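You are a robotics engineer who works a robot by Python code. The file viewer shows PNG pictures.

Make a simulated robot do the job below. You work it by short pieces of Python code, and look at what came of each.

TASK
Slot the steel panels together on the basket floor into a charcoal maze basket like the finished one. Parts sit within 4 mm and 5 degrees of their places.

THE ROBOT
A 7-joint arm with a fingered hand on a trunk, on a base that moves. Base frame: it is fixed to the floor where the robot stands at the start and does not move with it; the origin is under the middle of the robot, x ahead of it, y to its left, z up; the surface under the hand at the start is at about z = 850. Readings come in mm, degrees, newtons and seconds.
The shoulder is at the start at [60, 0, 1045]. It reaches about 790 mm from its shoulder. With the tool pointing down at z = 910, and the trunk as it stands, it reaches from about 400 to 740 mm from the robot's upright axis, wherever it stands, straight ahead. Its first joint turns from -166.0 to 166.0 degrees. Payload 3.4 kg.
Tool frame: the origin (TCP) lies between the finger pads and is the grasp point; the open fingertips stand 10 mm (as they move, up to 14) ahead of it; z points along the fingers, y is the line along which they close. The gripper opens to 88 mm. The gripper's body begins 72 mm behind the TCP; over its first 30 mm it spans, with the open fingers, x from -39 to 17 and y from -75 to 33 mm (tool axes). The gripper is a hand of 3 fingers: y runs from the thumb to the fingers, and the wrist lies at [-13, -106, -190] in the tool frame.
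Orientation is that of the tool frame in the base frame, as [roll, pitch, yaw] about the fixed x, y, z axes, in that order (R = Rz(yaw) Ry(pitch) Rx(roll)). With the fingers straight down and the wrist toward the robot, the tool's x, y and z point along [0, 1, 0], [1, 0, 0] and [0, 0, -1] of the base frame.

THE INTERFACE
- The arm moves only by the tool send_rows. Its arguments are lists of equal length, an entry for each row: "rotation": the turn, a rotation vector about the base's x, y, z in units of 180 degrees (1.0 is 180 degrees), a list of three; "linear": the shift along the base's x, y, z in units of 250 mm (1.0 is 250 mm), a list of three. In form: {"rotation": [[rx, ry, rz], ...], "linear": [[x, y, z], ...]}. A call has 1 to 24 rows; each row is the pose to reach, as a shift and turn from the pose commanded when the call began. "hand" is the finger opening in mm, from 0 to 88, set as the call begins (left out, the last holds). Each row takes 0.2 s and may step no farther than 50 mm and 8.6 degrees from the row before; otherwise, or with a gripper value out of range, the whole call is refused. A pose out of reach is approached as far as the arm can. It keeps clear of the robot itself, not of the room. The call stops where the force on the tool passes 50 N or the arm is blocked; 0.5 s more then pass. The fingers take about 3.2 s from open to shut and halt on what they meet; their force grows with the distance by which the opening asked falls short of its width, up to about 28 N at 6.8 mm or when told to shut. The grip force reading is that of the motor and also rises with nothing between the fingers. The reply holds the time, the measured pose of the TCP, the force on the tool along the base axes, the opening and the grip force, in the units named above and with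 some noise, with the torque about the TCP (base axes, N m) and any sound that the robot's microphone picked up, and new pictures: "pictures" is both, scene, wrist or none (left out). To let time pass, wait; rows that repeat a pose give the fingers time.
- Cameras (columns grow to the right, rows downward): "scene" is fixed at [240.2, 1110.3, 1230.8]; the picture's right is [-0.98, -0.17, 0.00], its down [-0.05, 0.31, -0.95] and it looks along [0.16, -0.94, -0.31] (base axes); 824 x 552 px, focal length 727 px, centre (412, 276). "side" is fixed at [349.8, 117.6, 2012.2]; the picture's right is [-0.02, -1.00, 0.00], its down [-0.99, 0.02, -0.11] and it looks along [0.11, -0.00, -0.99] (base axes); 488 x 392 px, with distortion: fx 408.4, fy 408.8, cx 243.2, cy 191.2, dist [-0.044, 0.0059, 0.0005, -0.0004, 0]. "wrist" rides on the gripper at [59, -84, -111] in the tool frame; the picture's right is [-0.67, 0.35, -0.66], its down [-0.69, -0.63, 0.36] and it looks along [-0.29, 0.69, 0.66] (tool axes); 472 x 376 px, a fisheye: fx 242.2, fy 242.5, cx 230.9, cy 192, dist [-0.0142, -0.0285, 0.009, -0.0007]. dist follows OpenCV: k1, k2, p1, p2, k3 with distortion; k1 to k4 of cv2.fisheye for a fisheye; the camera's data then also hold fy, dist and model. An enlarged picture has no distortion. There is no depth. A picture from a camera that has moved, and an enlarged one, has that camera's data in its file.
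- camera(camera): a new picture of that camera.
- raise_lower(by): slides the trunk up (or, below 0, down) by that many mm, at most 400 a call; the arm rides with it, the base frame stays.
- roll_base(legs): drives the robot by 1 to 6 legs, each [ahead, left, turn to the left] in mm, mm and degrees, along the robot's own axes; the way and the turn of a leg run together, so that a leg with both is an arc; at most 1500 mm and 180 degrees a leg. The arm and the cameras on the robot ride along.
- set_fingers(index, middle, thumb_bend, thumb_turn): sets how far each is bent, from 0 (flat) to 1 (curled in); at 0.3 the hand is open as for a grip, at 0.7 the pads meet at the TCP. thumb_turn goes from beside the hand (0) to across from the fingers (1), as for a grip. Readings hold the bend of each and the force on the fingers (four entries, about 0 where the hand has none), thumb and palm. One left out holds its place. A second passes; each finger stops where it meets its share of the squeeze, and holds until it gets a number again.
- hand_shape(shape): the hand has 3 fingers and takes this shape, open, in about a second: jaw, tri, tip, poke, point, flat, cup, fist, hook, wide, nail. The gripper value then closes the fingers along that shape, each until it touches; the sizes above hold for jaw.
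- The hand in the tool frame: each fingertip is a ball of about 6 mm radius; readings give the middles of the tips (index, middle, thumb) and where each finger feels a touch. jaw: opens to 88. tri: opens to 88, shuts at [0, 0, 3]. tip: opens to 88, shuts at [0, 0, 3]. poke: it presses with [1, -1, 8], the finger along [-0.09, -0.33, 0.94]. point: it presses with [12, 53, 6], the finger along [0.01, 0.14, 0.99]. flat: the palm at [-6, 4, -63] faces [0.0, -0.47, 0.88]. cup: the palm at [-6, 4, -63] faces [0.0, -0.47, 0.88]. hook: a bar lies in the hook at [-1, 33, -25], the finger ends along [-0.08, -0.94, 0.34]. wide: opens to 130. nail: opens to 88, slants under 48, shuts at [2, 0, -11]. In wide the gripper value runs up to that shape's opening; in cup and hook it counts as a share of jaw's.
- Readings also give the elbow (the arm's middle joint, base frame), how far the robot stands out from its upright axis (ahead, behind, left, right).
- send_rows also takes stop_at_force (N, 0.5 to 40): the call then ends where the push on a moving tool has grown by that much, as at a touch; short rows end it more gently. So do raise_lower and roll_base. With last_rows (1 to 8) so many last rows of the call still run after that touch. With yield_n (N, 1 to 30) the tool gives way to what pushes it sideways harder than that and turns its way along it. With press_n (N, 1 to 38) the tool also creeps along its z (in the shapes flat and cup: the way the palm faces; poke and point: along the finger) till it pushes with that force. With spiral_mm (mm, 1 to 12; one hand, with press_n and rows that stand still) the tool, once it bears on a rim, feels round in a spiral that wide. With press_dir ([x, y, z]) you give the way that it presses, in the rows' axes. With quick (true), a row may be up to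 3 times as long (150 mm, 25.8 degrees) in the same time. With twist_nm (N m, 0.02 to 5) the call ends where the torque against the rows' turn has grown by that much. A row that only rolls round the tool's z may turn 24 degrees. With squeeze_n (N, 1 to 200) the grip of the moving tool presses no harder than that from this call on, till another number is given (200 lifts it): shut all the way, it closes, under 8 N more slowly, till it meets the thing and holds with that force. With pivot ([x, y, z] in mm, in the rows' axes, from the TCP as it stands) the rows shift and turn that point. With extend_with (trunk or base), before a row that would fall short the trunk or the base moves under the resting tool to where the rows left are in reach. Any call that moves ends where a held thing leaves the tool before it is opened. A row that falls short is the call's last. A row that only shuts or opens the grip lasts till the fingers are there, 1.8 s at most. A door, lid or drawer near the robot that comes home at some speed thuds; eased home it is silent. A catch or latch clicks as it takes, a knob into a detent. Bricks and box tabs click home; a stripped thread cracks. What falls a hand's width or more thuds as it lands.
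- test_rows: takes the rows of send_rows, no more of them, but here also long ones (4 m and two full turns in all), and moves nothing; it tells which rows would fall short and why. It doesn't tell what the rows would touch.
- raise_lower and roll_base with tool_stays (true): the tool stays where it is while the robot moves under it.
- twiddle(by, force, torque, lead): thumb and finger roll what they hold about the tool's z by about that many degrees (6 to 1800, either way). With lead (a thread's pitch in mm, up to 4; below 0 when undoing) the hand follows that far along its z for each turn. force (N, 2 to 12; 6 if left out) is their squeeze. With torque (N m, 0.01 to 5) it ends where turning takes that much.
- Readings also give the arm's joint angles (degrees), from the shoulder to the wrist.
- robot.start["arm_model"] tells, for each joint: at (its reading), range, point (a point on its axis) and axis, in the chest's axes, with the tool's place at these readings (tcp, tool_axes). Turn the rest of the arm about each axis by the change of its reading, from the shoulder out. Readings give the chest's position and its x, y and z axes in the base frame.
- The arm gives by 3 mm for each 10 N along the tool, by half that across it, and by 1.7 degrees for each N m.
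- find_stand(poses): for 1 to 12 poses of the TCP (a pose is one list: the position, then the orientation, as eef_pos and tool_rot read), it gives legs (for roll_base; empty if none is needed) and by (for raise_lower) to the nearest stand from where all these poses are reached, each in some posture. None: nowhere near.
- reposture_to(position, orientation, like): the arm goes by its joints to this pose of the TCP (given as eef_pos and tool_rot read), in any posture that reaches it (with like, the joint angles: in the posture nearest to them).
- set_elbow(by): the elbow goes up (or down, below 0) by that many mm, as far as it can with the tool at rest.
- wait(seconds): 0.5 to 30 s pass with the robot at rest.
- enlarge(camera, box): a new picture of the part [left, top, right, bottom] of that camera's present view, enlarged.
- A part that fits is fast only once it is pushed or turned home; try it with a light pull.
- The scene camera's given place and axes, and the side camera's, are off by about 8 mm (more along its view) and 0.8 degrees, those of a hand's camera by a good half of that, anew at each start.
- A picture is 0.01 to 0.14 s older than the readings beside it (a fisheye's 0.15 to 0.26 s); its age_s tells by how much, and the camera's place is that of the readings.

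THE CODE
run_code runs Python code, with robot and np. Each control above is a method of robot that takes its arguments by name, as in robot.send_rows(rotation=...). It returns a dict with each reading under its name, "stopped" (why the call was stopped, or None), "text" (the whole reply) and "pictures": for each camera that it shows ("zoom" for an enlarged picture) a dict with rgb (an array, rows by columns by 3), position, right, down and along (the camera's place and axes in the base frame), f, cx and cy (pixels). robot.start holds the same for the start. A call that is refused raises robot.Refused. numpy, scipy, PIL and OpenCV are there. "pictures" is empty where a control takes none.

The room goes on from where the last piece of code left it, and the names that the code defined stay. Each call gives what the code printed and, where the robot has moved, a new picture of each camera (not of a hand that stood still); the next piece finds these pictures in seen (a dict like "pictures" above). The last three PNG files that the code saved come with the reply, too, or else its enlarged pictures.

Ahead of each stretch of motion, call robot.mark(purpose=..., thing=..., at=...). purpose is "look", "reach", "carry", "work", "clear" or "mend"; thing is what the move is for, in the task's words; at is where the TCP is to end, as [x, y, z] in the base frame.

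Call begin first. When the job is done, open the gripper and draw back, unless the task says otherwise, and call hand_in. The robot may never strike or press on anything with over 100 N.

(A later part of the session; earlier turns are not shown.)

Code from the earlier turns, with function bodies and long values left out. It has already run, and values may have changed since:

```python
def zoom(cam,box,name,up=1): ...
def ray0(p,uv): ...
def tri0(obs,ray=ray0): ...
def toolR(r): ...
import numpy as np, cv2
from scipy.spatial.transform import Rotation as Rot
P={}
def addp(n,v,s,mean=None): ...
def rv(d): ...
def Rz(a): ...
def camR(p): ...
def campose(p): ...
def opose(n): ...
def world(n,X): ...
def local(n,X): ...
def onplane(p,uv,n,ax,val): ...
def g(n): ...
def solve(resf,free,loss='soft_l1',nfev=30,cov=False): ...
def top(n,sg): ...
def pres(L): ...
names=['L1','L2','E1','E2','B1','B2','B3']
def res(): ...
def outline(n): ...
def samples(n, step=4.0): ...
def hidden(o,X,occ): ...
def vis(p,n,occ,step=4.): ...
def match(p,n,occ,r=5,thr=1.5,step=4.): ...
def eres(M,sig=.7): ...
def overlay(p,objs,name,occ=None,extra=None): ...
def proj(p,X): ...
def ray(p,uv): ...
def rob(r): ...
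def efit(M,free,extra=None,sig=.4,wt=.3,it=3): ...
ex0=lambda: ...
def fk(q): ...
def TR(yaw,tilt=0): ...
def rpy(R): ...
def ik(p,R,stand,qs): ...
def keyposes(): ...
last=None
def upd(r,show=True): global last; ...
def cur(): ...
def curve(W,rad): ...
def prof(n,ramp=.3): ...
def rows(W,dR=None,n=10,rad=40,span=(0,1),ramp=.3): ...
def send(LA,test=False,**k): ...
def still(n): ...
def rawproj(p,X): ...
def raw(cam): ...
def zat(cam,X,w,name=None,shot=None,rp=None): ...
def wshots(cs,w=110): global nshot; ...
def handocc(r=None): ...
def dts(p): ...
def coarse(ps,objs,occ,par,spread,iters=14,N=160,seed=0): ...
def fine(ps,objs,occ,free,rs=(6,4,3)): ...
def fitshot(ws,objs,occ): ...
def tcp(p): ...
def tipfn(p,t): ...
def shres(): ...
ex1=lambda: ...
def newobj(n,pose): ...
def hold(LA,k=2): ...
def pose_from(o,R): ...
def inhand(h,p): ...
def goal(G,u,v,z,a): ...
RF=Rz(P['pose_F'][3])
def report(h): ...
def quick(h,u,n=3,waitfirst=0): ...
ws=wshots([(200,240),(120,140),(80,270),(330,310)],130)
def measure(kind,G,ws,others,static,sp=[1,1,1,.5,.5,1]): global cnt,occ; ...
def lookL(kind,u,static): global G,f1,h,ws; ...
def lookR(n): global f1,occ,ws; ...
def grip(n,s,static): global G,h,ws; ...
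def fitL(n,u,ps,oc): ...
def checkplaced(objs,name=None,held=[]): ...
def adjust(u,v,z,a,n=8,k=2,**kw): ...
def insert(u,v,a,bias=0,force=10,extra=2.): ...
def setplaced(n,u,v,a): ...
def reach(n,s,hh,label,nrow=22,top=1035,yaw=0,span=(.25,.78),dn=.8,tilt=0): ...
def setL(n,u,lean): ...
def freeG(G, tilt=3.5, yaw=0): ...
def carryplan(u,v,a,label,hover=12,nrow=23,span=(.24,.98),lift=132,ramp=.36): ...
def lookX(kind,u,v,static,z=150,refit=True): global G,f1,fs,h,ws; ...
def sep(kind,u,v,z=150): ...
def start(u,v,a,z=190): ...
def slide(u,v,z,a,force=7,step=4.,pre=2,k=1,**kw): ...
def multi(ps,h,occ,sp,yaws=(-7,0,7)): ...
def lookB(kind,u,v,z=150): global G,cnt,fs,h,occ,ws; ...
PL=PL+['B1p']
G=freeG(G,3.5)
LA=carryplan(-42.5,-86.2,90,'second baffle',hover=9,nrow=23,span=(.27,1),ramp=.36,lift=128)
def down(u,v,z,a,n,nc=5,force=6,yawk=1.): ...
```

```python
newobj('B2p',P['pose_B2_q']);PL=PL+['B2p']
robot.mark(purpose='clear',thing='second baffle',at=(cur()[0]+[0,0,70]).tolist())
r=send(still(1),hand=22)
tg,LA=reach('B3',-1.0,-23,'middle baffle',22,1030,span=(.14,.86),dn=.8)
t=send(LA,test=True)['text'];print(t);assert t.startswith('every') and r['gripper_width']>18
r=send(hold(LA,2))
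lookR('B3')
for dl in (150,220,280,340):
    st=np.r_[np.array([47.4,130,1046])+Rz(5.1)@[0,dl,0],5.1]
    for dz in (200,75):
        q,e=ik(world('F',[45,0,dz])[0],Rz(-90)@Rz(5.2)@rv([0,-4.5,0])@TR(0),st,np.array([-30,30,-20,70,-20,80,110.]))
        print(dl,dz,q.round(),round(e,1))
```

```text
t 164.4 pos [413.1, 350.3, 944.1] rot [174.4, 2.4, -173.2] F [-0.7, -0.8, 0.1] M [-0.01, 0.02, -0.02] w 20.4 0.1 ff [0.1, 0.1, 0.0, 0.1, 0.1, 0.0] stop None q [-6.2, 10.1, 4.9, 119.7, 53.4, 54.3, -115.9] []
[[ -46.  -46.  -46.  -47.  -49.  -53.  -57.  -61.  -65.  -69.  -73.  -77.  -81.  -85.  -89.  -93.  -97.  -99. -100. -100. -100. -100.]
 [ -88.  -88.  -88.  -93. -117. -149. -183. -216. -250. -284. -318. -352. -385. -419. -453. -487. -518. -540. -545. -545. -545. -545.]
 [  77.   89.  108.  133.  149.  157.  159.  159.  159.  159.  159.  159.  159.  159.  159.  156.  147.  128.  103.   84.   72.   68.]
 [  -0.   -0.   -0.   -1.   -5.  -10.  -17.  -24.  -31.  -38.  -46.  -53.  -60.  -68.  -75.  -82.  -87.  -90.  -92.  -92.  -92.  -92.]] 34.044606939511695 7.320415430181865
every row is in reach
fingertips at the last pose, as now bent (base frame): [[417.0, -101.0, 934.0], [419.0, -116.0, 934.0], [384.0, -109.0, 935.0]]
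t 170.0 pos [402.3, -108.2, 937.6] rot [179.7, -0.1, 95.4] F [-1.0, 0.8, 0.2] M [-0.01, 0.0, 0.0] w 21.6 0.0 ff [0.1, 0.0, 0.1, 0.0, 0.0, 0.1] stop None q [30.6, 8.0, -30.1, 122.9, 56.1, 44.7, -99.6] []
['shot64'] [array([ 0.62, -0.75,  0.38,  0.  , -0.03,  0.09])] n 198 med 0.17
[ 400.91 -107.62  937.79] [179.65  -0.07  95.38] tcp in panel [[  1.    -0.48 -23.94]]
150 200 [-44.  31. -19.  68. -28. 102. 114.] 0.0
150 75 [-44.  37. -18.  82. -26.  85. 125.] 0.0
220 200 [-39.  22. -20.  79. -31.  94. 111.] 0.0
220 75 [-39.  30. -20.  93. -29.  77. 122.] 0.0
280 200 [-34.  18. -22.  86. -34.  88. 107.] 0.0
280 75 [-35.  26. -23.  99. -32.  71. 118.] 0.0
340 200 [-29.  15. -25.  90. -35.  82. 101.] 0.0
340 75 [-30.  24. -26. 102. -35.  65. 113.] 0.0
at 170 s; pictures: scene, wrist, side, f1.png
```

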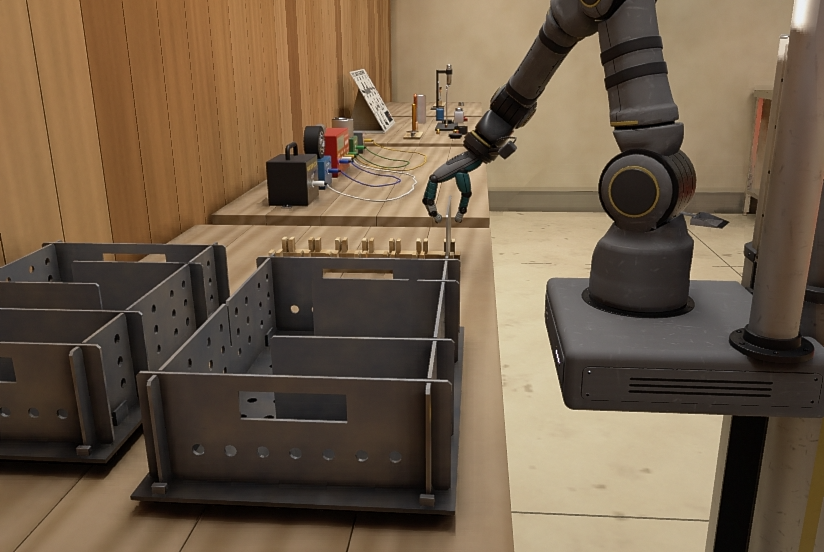

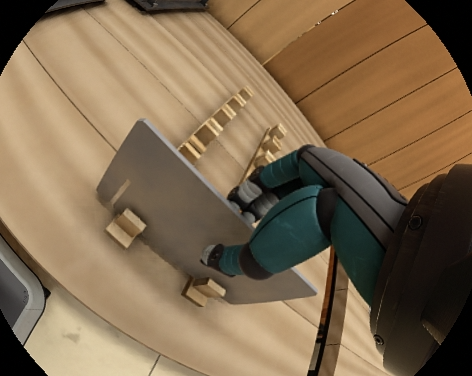

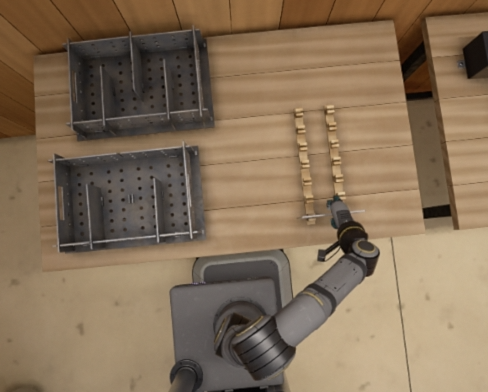

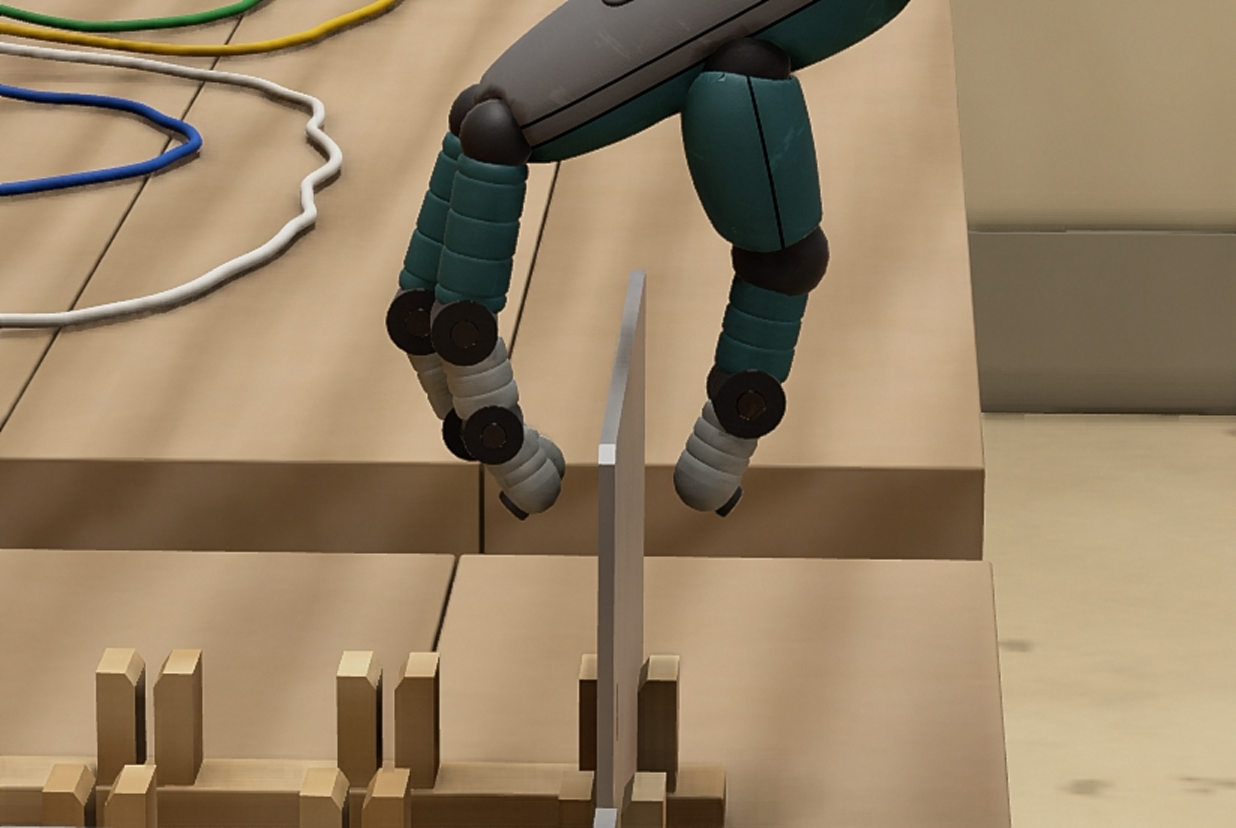

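```python
G=inhand('B3',ws[0])
r=send(still(1),hand=0);print(r['fingertips'])
assert last['grasp_force']>18 and last['finger forces'][4]>15
G=freeG(G,4.)
p,R=tcp(ws[0]);tg,Rt=goal(G,42.5,-220,226,-90);e=tg-p
robot.mark(purpose='carry',thing='middle baffle',at=goal(G,45,0,100,-90)[0].tolist())
LA=rows([[0,0,e[2]],e],Rt@R.T,n=23,rad=[(85,120)],span=(.22,1),ramp=.36)
print(np.c_[local('F',p+LA[0]),LA[1][:,2]].round().T)
t=send(LA,test=True)['text'];print(t);assert t.startswith('every')
r=send(LA)
print(local('F',cur()[0]))
assert r['stopped'] is None and r['force'][2]<-2.5 and abs(local('F',cur()[0])[0,2]-202)<6
r=upd(robot.roll_base(legs=[[0,220,0]]));print(r['robot x, y, heading'],local('F',cur()[0]))
lookB('B3',45,0,170)
```

```text
t 171.4 pos [402.5, -108.6, 936.0] rot [179.7, -0.1, 95.4] F [-0.9, -0.1, 0.1] M [0.02, -0.06, 0.0] w 0.0 27.9 ff [15.7, 8.2, 0.1, 0.1, 23.8, 0.0] stop None q [30.6, 8.1, -30.1, 122.9, 56.2, 44.6, -99.7] ['touch: [[4.2, 1.9, 3.0], [-10.0, 1.3, 3.2], [-0.6, -0.7, 2.4]]']
[[3.6, 4.1, 2.4], [-8.1, 5.1, 3.7], [0.3, -3.4, 2.0]]
[[ -99.  -99.  -99.  -99.  -99.  -98.  -93.  -84.  -75.  -64.  -54.  -43.  -32.  -22.  -11.   -1.    9.   19.   27.   33.   38.   41.   42.]
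 [-543. -543. -543. -543. -543. -539. -528. -509. -487. -463. -439. -415. -390. -366. -342. -318. -295. -274. -256. -241. -230. -223. -221.]
 [  70.   77.   89.  105.  125.  148.  169.  186.  195.  200.  202.  202.  202.  202.  202.  202.  202.  202.  202.  202.  202.  202.  202.]
 [  -0.   -0.   -0.   -0.   -0.   -1.   -3.   -7.  -12.  -18.  -25.  -32.  -38.  -45.  -52.  -59.  -65.  -72.  -78.  -83.  -87.  -89.  -90.]]
every row is in reach
fingertips at the last pose, as now bent (base frame): [[517.0, 221.0, 1069.0], [504.0, 220.0, 1069.0], [512.0, 230.0, 1070.0]]
t 176.5 pos [513.6, 227.7, 1072.8] rot [176.2, 0.0, 5.4] F [0.3, 0.6, -4.0] M [-0.01, -0.01, -0.04] w 0.0 28.3 ff [17.4, 8.9, 0.1, 0.0, 26.2, 0.0] stop None q [111.8, -35.9, 112.4, 79.3, -7.7, 88.7, 94.4] ['touch: [[5.0, 1.5, 3.3], [-8.8, 1.5, 3.5], [0.1, -1.1, 2.5]]']
[[  42.96 -219.56  202.15]]
t 178.2 pos [493.7, 446.4, 1072.3] rot [176.4, 0.1, 5.1] F [-0.3, -0.7, -3.7] M [0.05, -0.02, 0.0] w 0.0 27.6 ff [16.0, 9.2, 0.1, 0.1, 25.2, 0.1] stop None q [112.1, -36.2, 112.4, 79.1, -7.5, 88.9, 94.5] ['touch: [[5.1, 1.6, 2.6], [-9.0, 2.2, 3.1], [-0.6, -0.9, 2.0]]']
[24.6, 346.1, 5.6] [[ 42.85   0.04 201.61]]
['pose_B3_41'] [array([ 491.25,  446.76, 1096.02,  -85.94,    1.17,    0.7 ])] n 245 med 0.2
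['shot65'] [array([-0.43,  3.46, -0.23, -0.19, -0.07,  0.13])] n 1062 med 0.28
tcp [ 42.04   4.01 200.88] [176.06   0.09   5.2 ] vs reading [-1.17  3.88 -0.73] in panel [ -0.14   0.89 -24.51] in hand [ 1.29  4.44 -1.06]
wrist [ 491.15  449.82 1096.06  -85.81    1.23    0.51] [[109.8, 3.4, 126.8], [108.8, 3.0, 171.8], [-2.2, 5.3, 124.4], [40.6, 3.7, 225.4]]
['pose_B3_q'] [array([ 491.72,  446.66, 1096.14,  -85.71,    1.15,    0.55])] n 371 med 0.33
fixed [[109.9, 0.4, 126.8], [109.0, -0.1, 171.8], [-2.1, 2.1, 124.6], [40.9, 0.5, 225.4]]
at 178 s; pictures: scene, wrist, side, f1.png, f2.png
```

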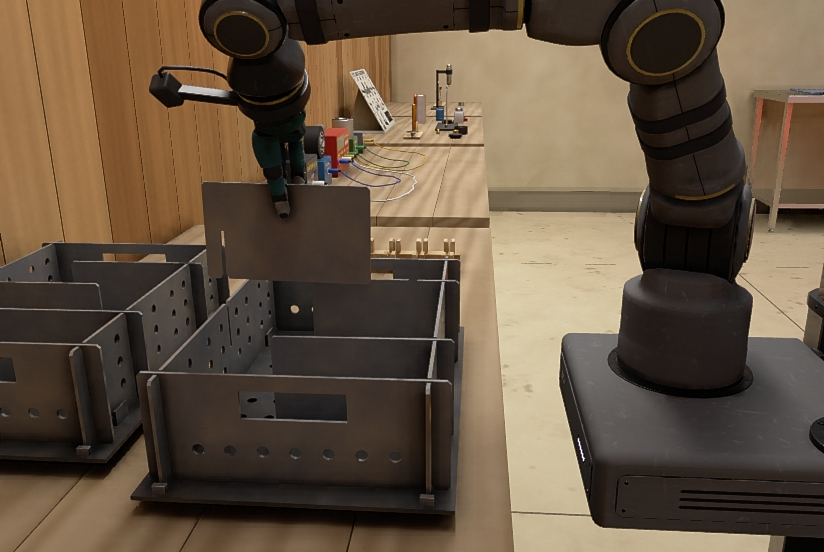

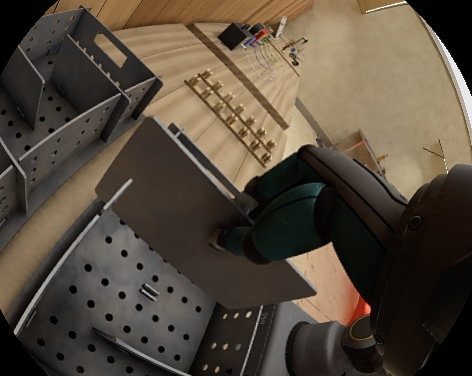

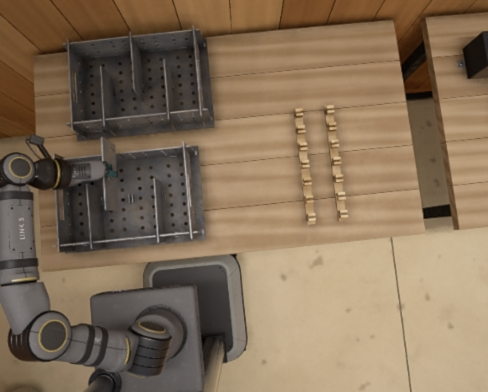

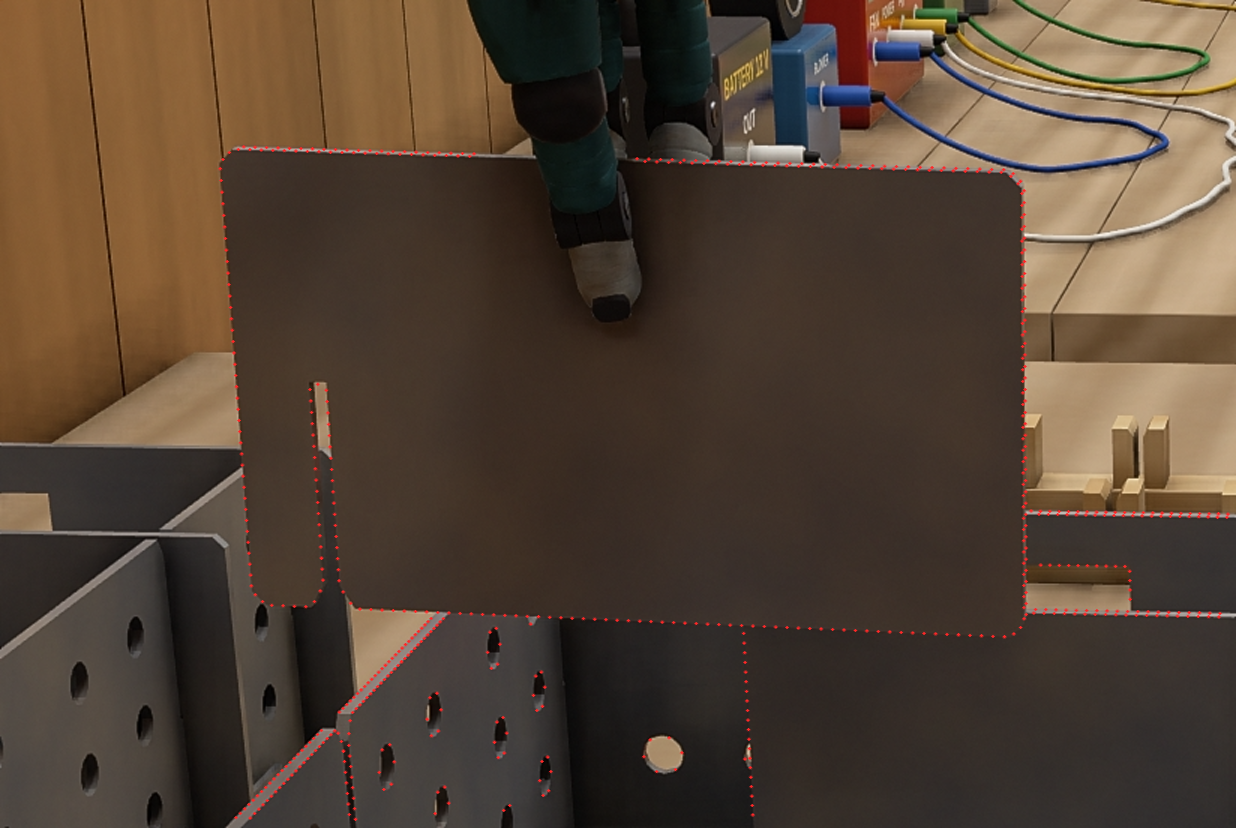

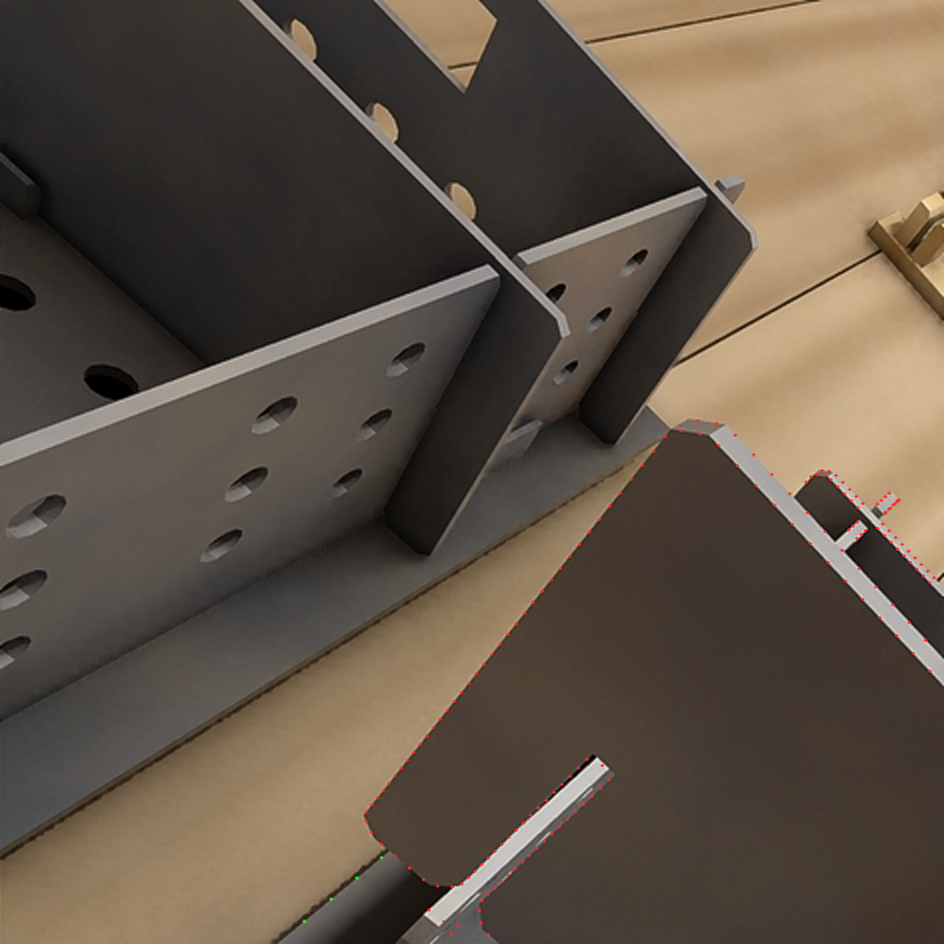

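```python
p,R=tcp(ws[0]);tg,Rt=goal(G,42.5,0.2,207,-90);d=tg-p+RF@[-.2,2.2,0];print(d)
r=send(hold(rows([d],Rt@R.T,n=5,ramp=.5),2));print(r['fingertips'])
lookB('B3',45,0,150)
```

```text
[  1.28  -1.36 -18.4 ]
t 180.4 pos [493.4, 444.8, 1054.9] rot [176.0, 1.1, 6.1] F [0.1, 0.1, -3.3] M [0.02, -0.03, -0.04] w 0.0 28.2 ff [15.9, 9.0, 0.1, 0.0, 24.9, 0.0] stop None q [111.8, -37.1, 112.7, 81.7, -7.0, 86.4, 94.2] ['touch: [[4.3, 1.6, 2.8], [-8.5, 2.4, 3.1], [-0.5, -0.9, 2.0]]']
[[4.8, 5.4, 2.8], [-8.1, 5.1, 3.7], [0.3, -3.4, 2.0]]
['pose_B3_42'] [array([ 491.26,  445.18, 1078.77,  -84.17,    0.25,    0.54])] n 243 med 0.13
['shot66'] [array([ 1.35,  0.63, -0.41, -0.12,  0.  ,  0.07])] n 959 med 0.29
tcp [ 42.56  -0.42 183.52] [175.9    1.13   6.2 ] vs reading [ 0.05  1.11 -0.69] in panel [ -0.08   0.67 -24.37] in hand [ 1.35  4.52 -0.35]
wrist [ 492.72  445.57 1078.58  -84.11    0.23    0.42] [[109.2, 0.9, 108.2], [109.0, 0.5, 153.2], [-2.8, -0.5, 107.7], [41.8, -0.7, 207.9]]
['pose_B3_q'] [array([ 492.17,  445.36, 1078.81,  -84.14,    0.29,    0.48])] n 370 med 0.29
fixed [[108.7, 0.8, 108.5], [108.5, 0.4, 153.5], [-3.3, -0.6, 107.9], [41.2, -0.9, 208.1]]
at 180 s; pictures: scene, wrist, side, f1.png, f2.png
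```

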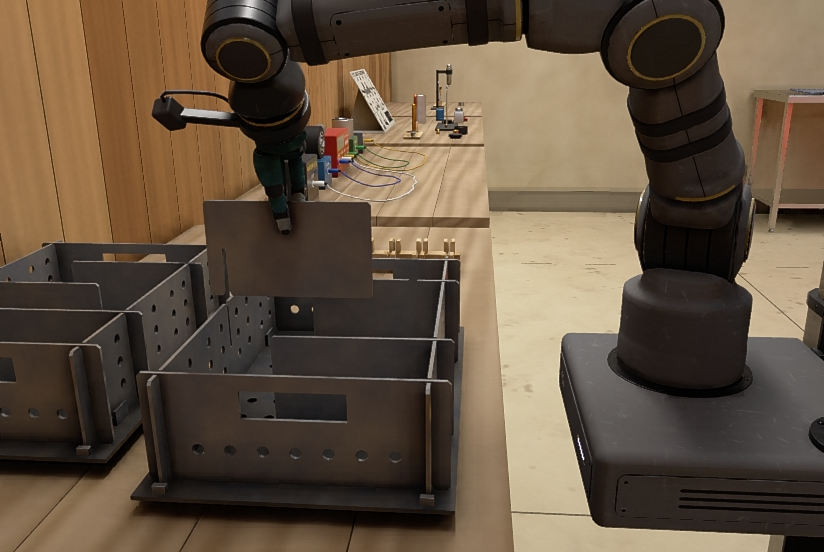

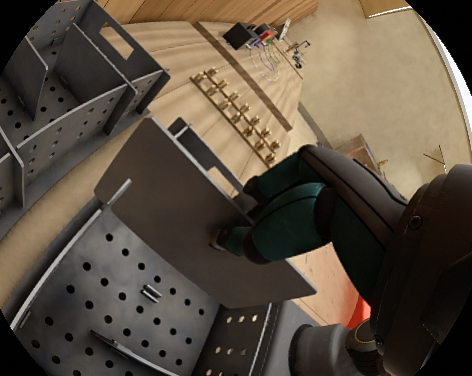

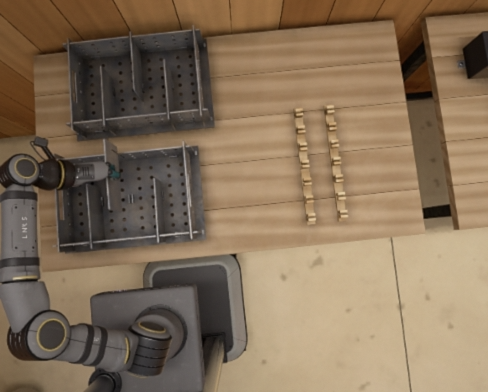

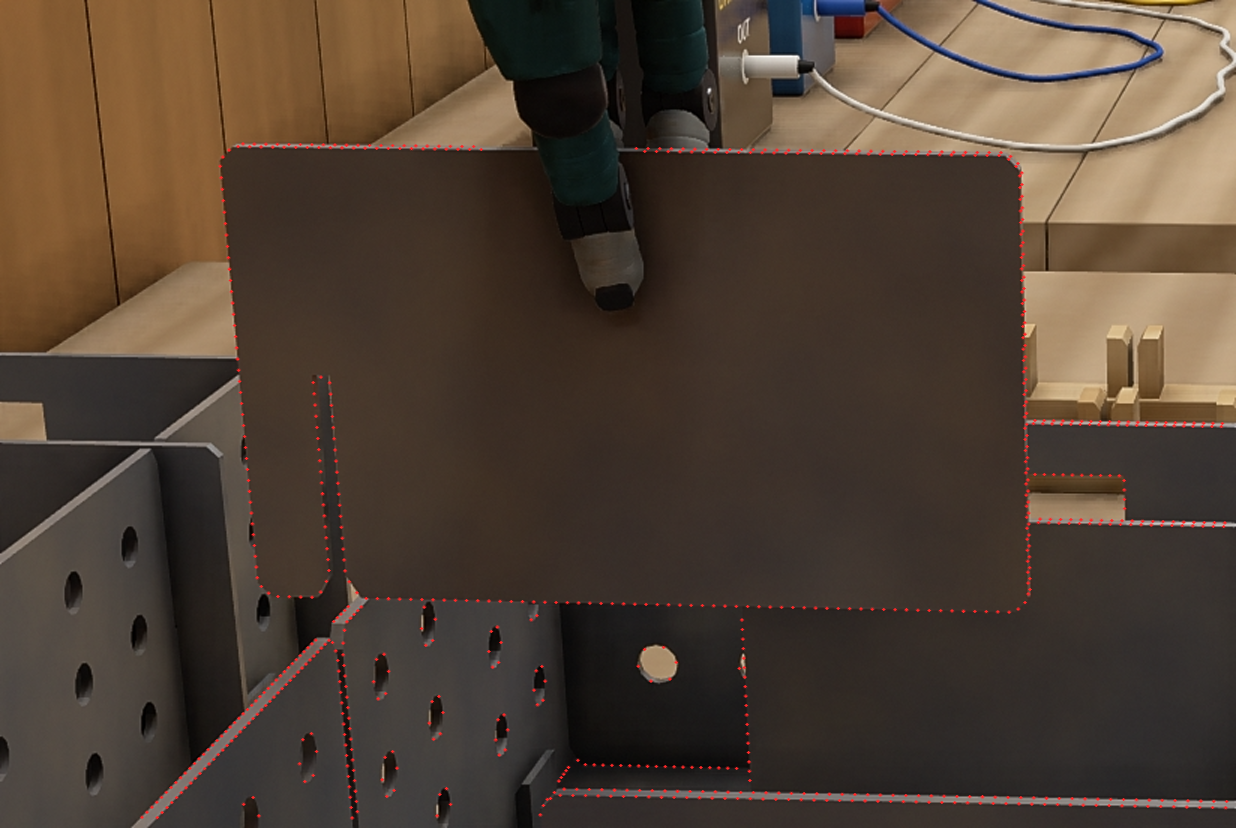

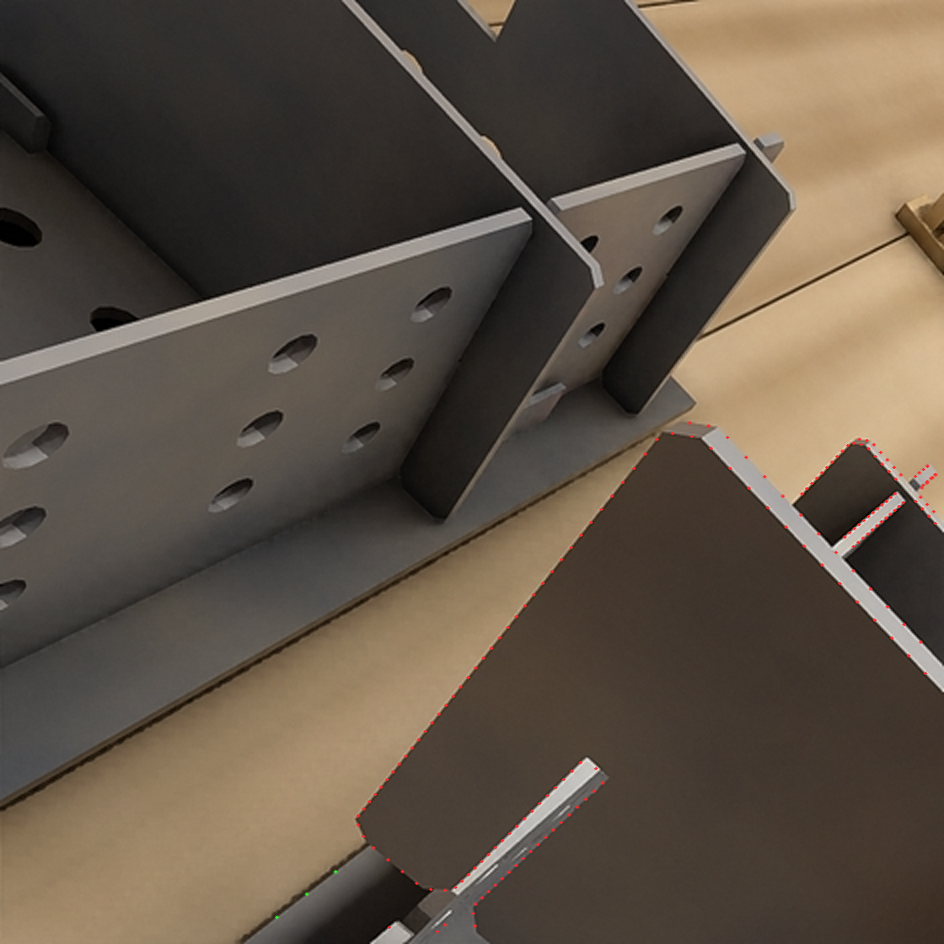

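```python
robot.mark(purpose='work',thing='middle baffle',at=goal(G,45,0,100,-90)[0].tolist())
down(43.3,0.2,159,-90,14)
lookB('B3',45,0,110)
```

```text
move [  1.33   0.84 -48.89] [-0.44  0.19 -0.72]
t 183.7 pos [495.4, 446.6, 1003.2] rot [175.4, 1.6, 5.6] F [0.0, 0.2, -2.8] M [0.01, -0.04, -0.01] w 0.0 27.9 ff [16.0, 8.5, 0.0, 0.0, 24.6, 0.0] stop None q [112.7, -41.0, 115.5, 86.4, -4.8, 80.5, 97.5] ['touch: [[6.4, 2.0, 3.2], [-8.9, 1.1, 3.3], [0.7, -1.2, 1.9]]']
[[5.7, 6.0, 3.2], [-8.1, 5.1, 3.7], [1.5, -3.8, 2.3]]
['pose_B3_43'] [array([ 494.17,  447.05, 1027.58,  -85.1 ,    0.42,    0.12])] n 224 med 0.2
['shot67'] [array([-0.02, -0.36,  0.22, -0.1 , -0.05,  0.1 ])] n 832 med 0.26
tcp [ 43.79   0.02 132.95] [175.32   1.57   5.67] vs reading [-0.76 -0.12  0.44] in panel [  0.     0.04 -24.29] in hand [ 2.    4.69 -0.75]
wrist [ 494.41  446.45 1027.93  -85.      0.46    0.01] [[111.4, -0.2, 57.8], [111.0, -0.2, 102.8], [-0.6, 0.2, 56.9], [43.6, 0.0, 157.2]]
['pose_B3_q'] [array([ 494.5 ,  446.32, 1027.85,  -85.02,    0.5 ,    0.08])] n 301 med 0.27
fixed [[111.5, -0.2, 57.8], [111.1, -0.3, 102.8], [-0.5, 0.1, 56.8], [43.6, -0.1, 157.2]]
at 184 s; pictures: scene, wrist, side, f1.png, f2.png
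```

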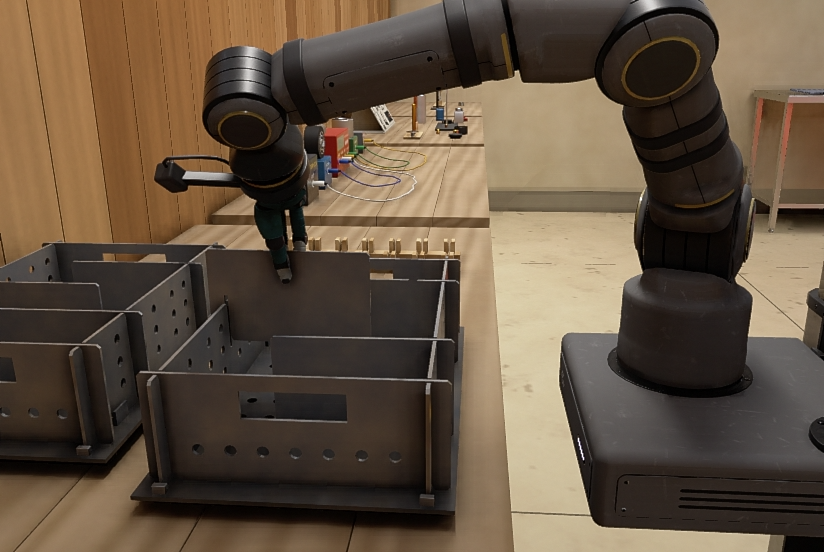

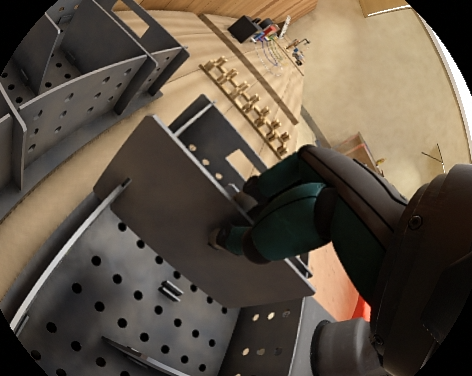

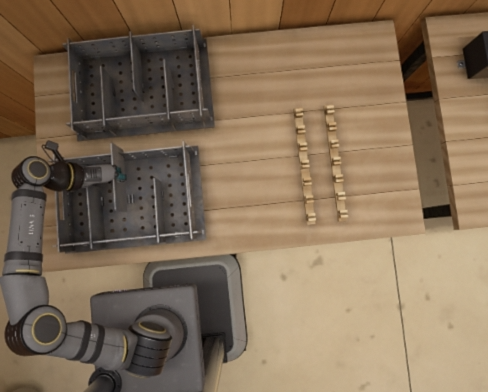

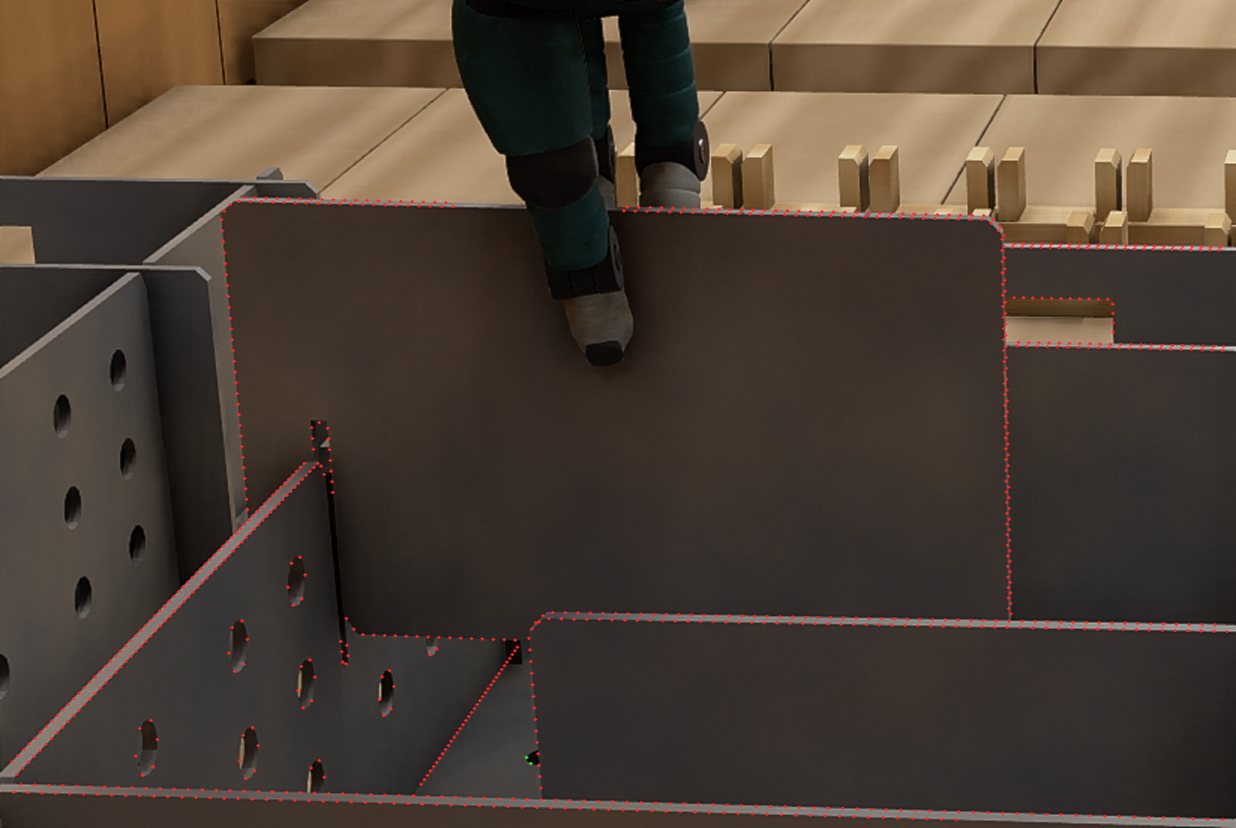

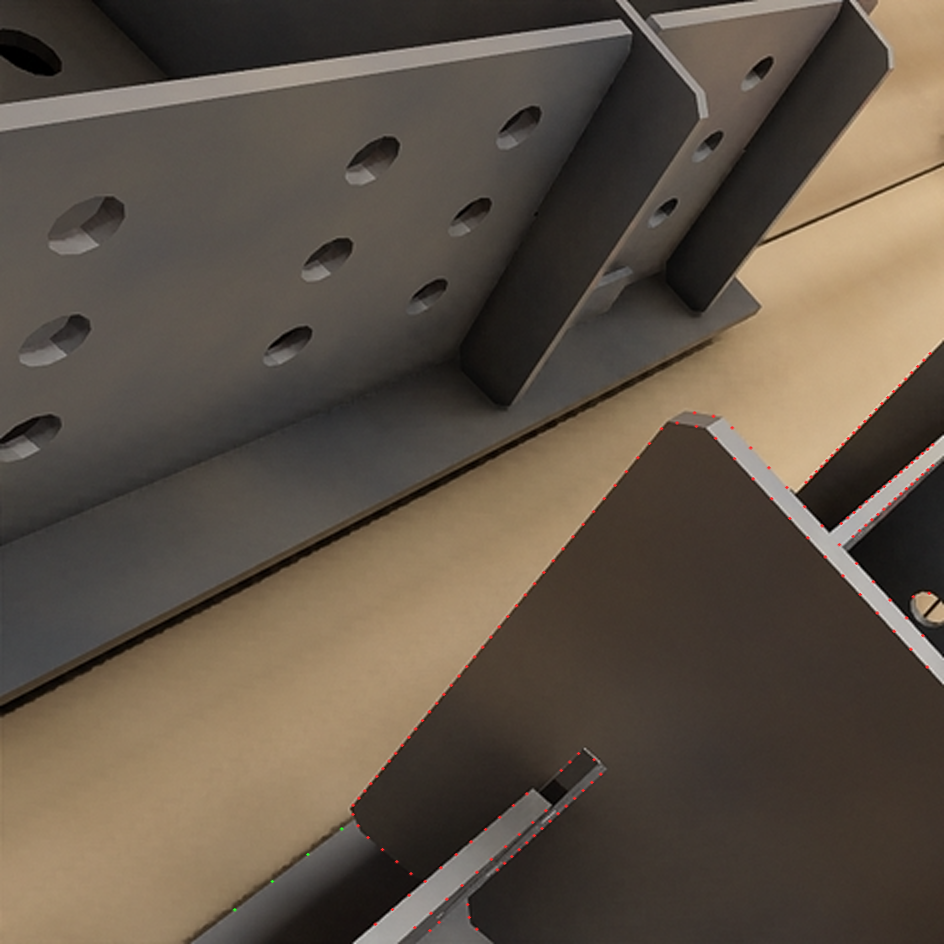

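```python
down(44.8,0.1,98.3,-90,17,nc=4,force=8)
lookB('B3',45,0,80)
```

```text
move [  1.03   0.18 -58.95] [-0.05  0.45  0.17]
t 187.5 pos [495.4, 446.4, 945.8] rot [175.4, 2.0, 5.6] F [3.1, 0.4, 1.1] M [-0.01, -0.03, 0.02] w 0.0 28.4 ff [16.3, 8.7, 0.0, 0.1, 25.2, 0.1] stop None q [114.3, -45.8, 119.3, 90.5, -1.9, 73.7, 100.4] ['touch: [[6.3, 1.7, 3.1], [-9.0, 2.4, 2.4], [0.8, 0.2, 2.1]]']
[[5.7, 6.0, 3.2], [-8.1, 5.1, 3.7], [1.5, -3.8, 2.3]]
['pose_B3_44'] [array([494.66, 446.15, 970.47, -84.99,  -0.03,   0.09])] n 194 med 0.22
['shot68'] [array([ 0.54,  0.97,  0.11, -0.08, -0.03,  0.07])] n 622 med 0.34
tcp [44.29  0.35 75.45] [175.21   2.05   5.74] vs reading [-0.3   0.46  0.34] in panel [  0.07  -0.28 -24.56] in hand [ 2.01  4.81 -0.75]
wrist [495.37 446.94 970.7  -84.92  -0.     0.01] [[111.6, 0.3, 0.0], [111.6, 0.3, 45.0], [-0.4, 0.5, 0.0], [44.6, 0.4, 100.0]]
['pose_B3_q'] [array([495.42, 446.75, 970.68, -84.98,  -0.02,   0.15])] n 219 med 0.31
fixed [[111.6, 0.3, -0.0], [111.6, 0.2, 45.0], [-0.4, 0.6, 0.0], [44.6, 0.2, 100.0]]
at 188 s; pictures: scene, wrist, side, f1.png, f2.png
```

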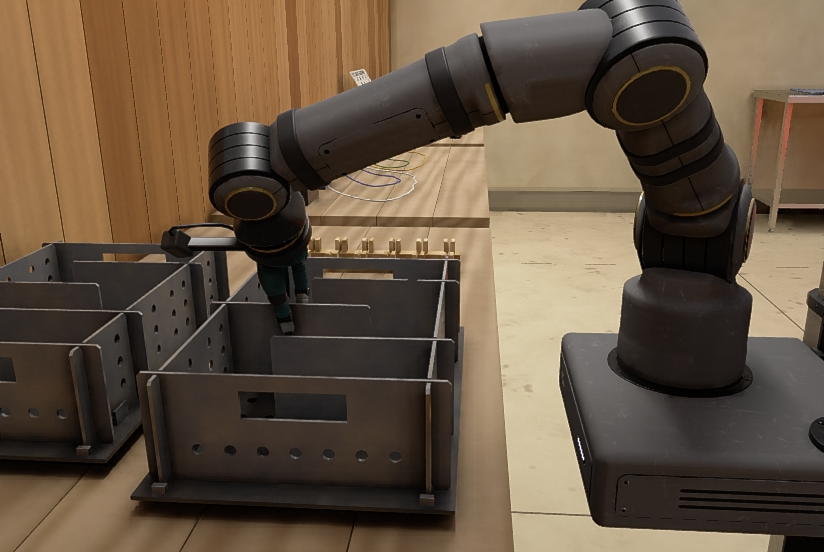

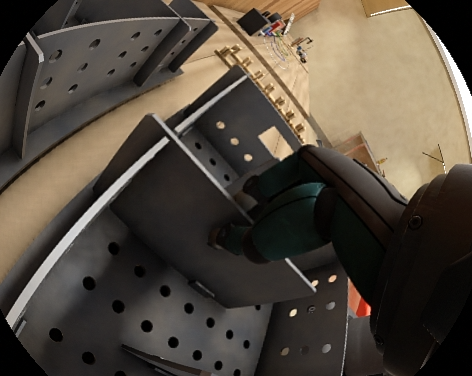

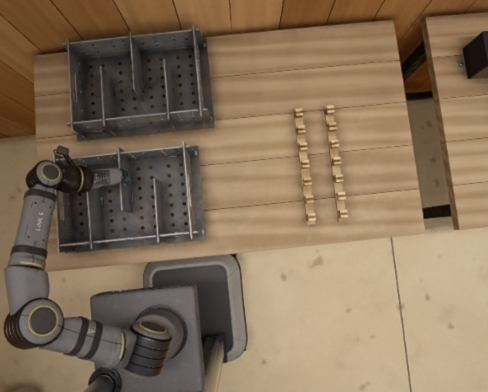

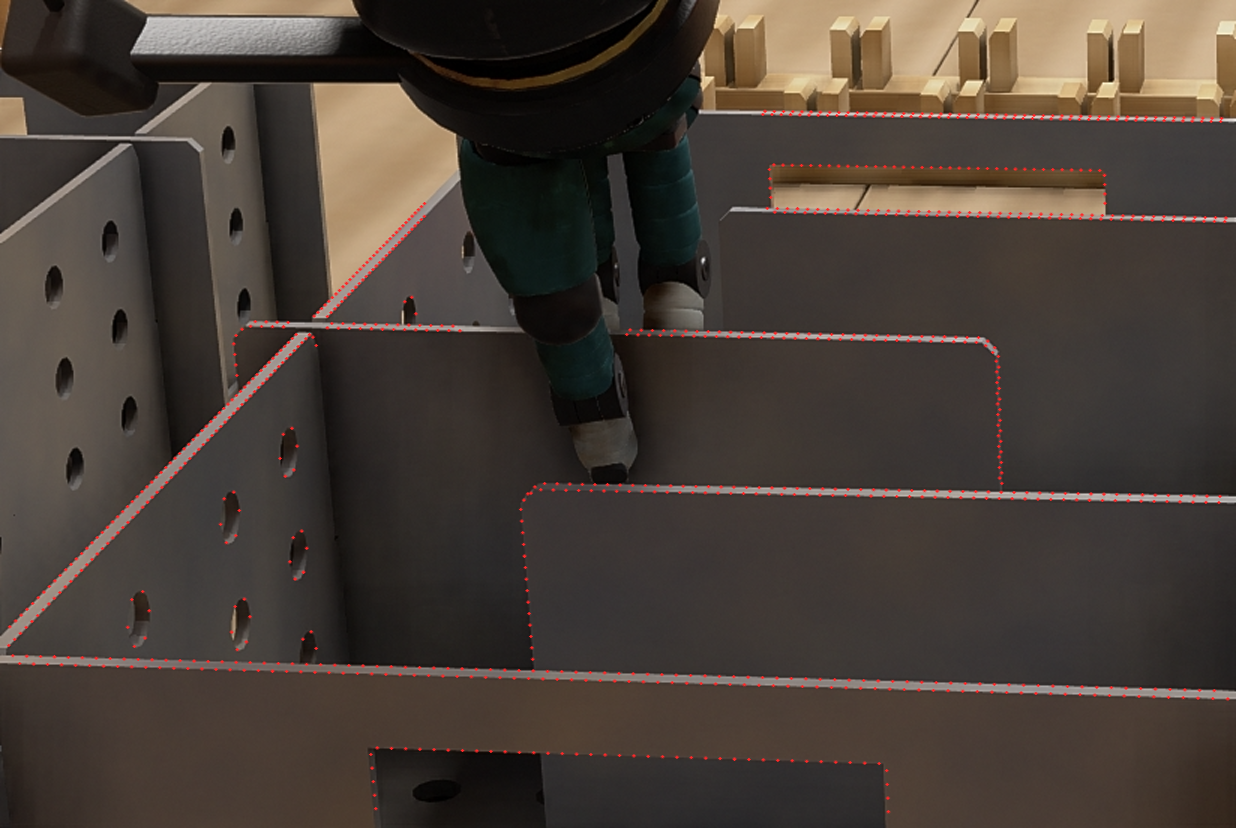

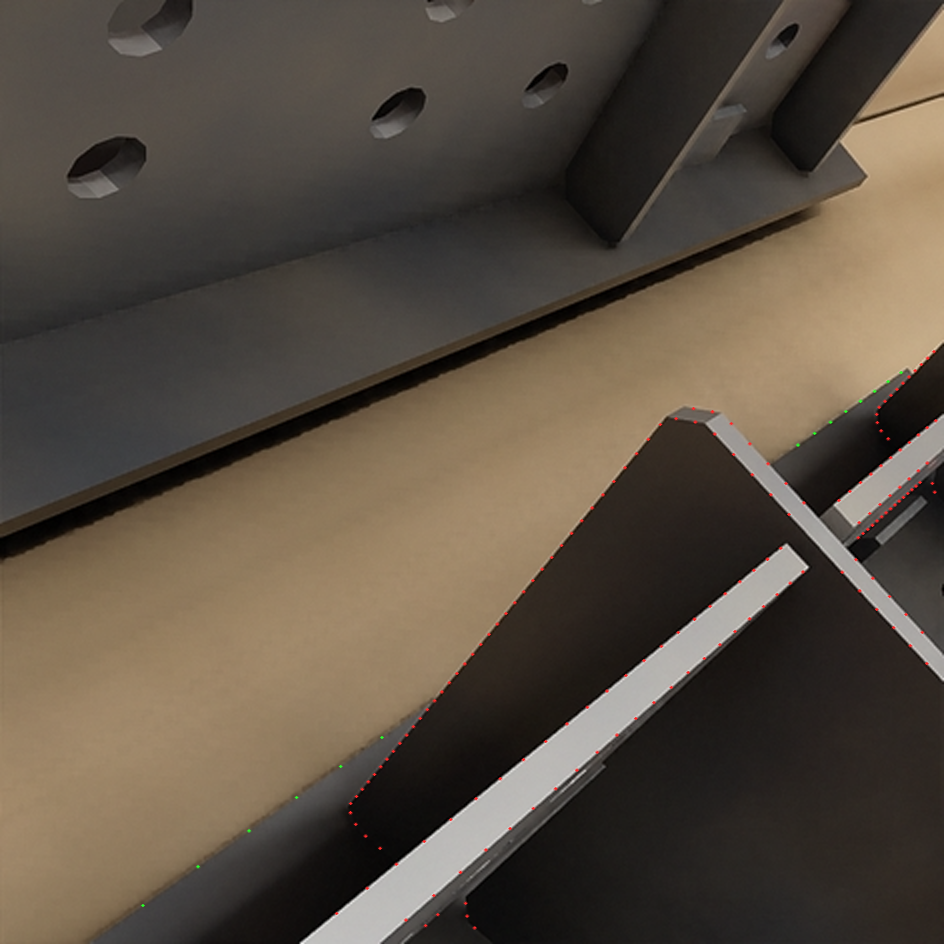

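```python
import inspect
print(cur())
print([k for k in P.keys() if 'B3' in k])
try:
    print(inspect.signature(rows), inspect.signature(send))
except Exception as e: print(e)
LA=rows([[0,0,75],[-50,-30,150]],n=10,rad=30)
print(send(LA,test=True)['text'])
print(last['text'])
```

```text
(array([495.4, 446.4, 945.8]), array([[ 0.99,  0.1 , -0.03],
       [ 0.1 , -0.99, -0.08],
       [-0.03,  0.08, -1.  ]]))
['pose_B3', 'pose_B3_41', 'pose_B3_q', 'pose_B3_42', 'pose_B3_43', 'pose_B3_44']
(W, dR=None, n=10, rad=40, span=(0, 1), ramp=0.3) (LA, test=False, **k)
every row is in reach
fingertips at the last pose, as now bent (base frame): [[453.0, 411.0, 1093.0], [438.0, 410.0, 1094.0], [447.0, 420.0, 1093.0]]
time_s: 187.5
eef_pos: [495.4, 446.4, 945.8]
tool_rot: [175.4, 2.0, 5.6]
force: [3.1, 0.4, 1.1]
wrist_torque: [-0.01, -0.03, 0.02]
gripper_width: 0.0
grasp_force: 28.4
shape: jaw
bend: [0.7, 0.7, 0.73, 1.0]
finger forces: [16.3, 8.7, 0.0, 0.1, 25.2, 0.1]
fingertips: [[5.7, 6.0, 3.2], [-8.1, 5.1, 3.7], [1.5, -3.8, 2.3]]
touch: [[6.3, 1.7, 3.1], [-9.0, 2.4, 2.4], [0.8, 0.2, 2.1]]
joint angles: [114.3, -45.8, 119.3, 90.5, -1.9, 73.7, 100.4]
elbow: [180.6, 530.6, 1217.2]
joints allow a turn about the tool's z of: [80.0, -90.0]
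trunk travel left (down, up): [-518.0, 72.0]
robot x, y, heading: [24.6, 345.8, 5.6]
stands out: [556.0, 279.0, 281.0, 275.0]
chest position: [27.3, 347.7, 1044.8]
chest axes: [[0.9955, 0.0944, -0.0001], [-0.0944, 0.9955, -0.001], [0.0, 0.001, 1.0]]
at 188 s; pictures: scene, wrist, side
```

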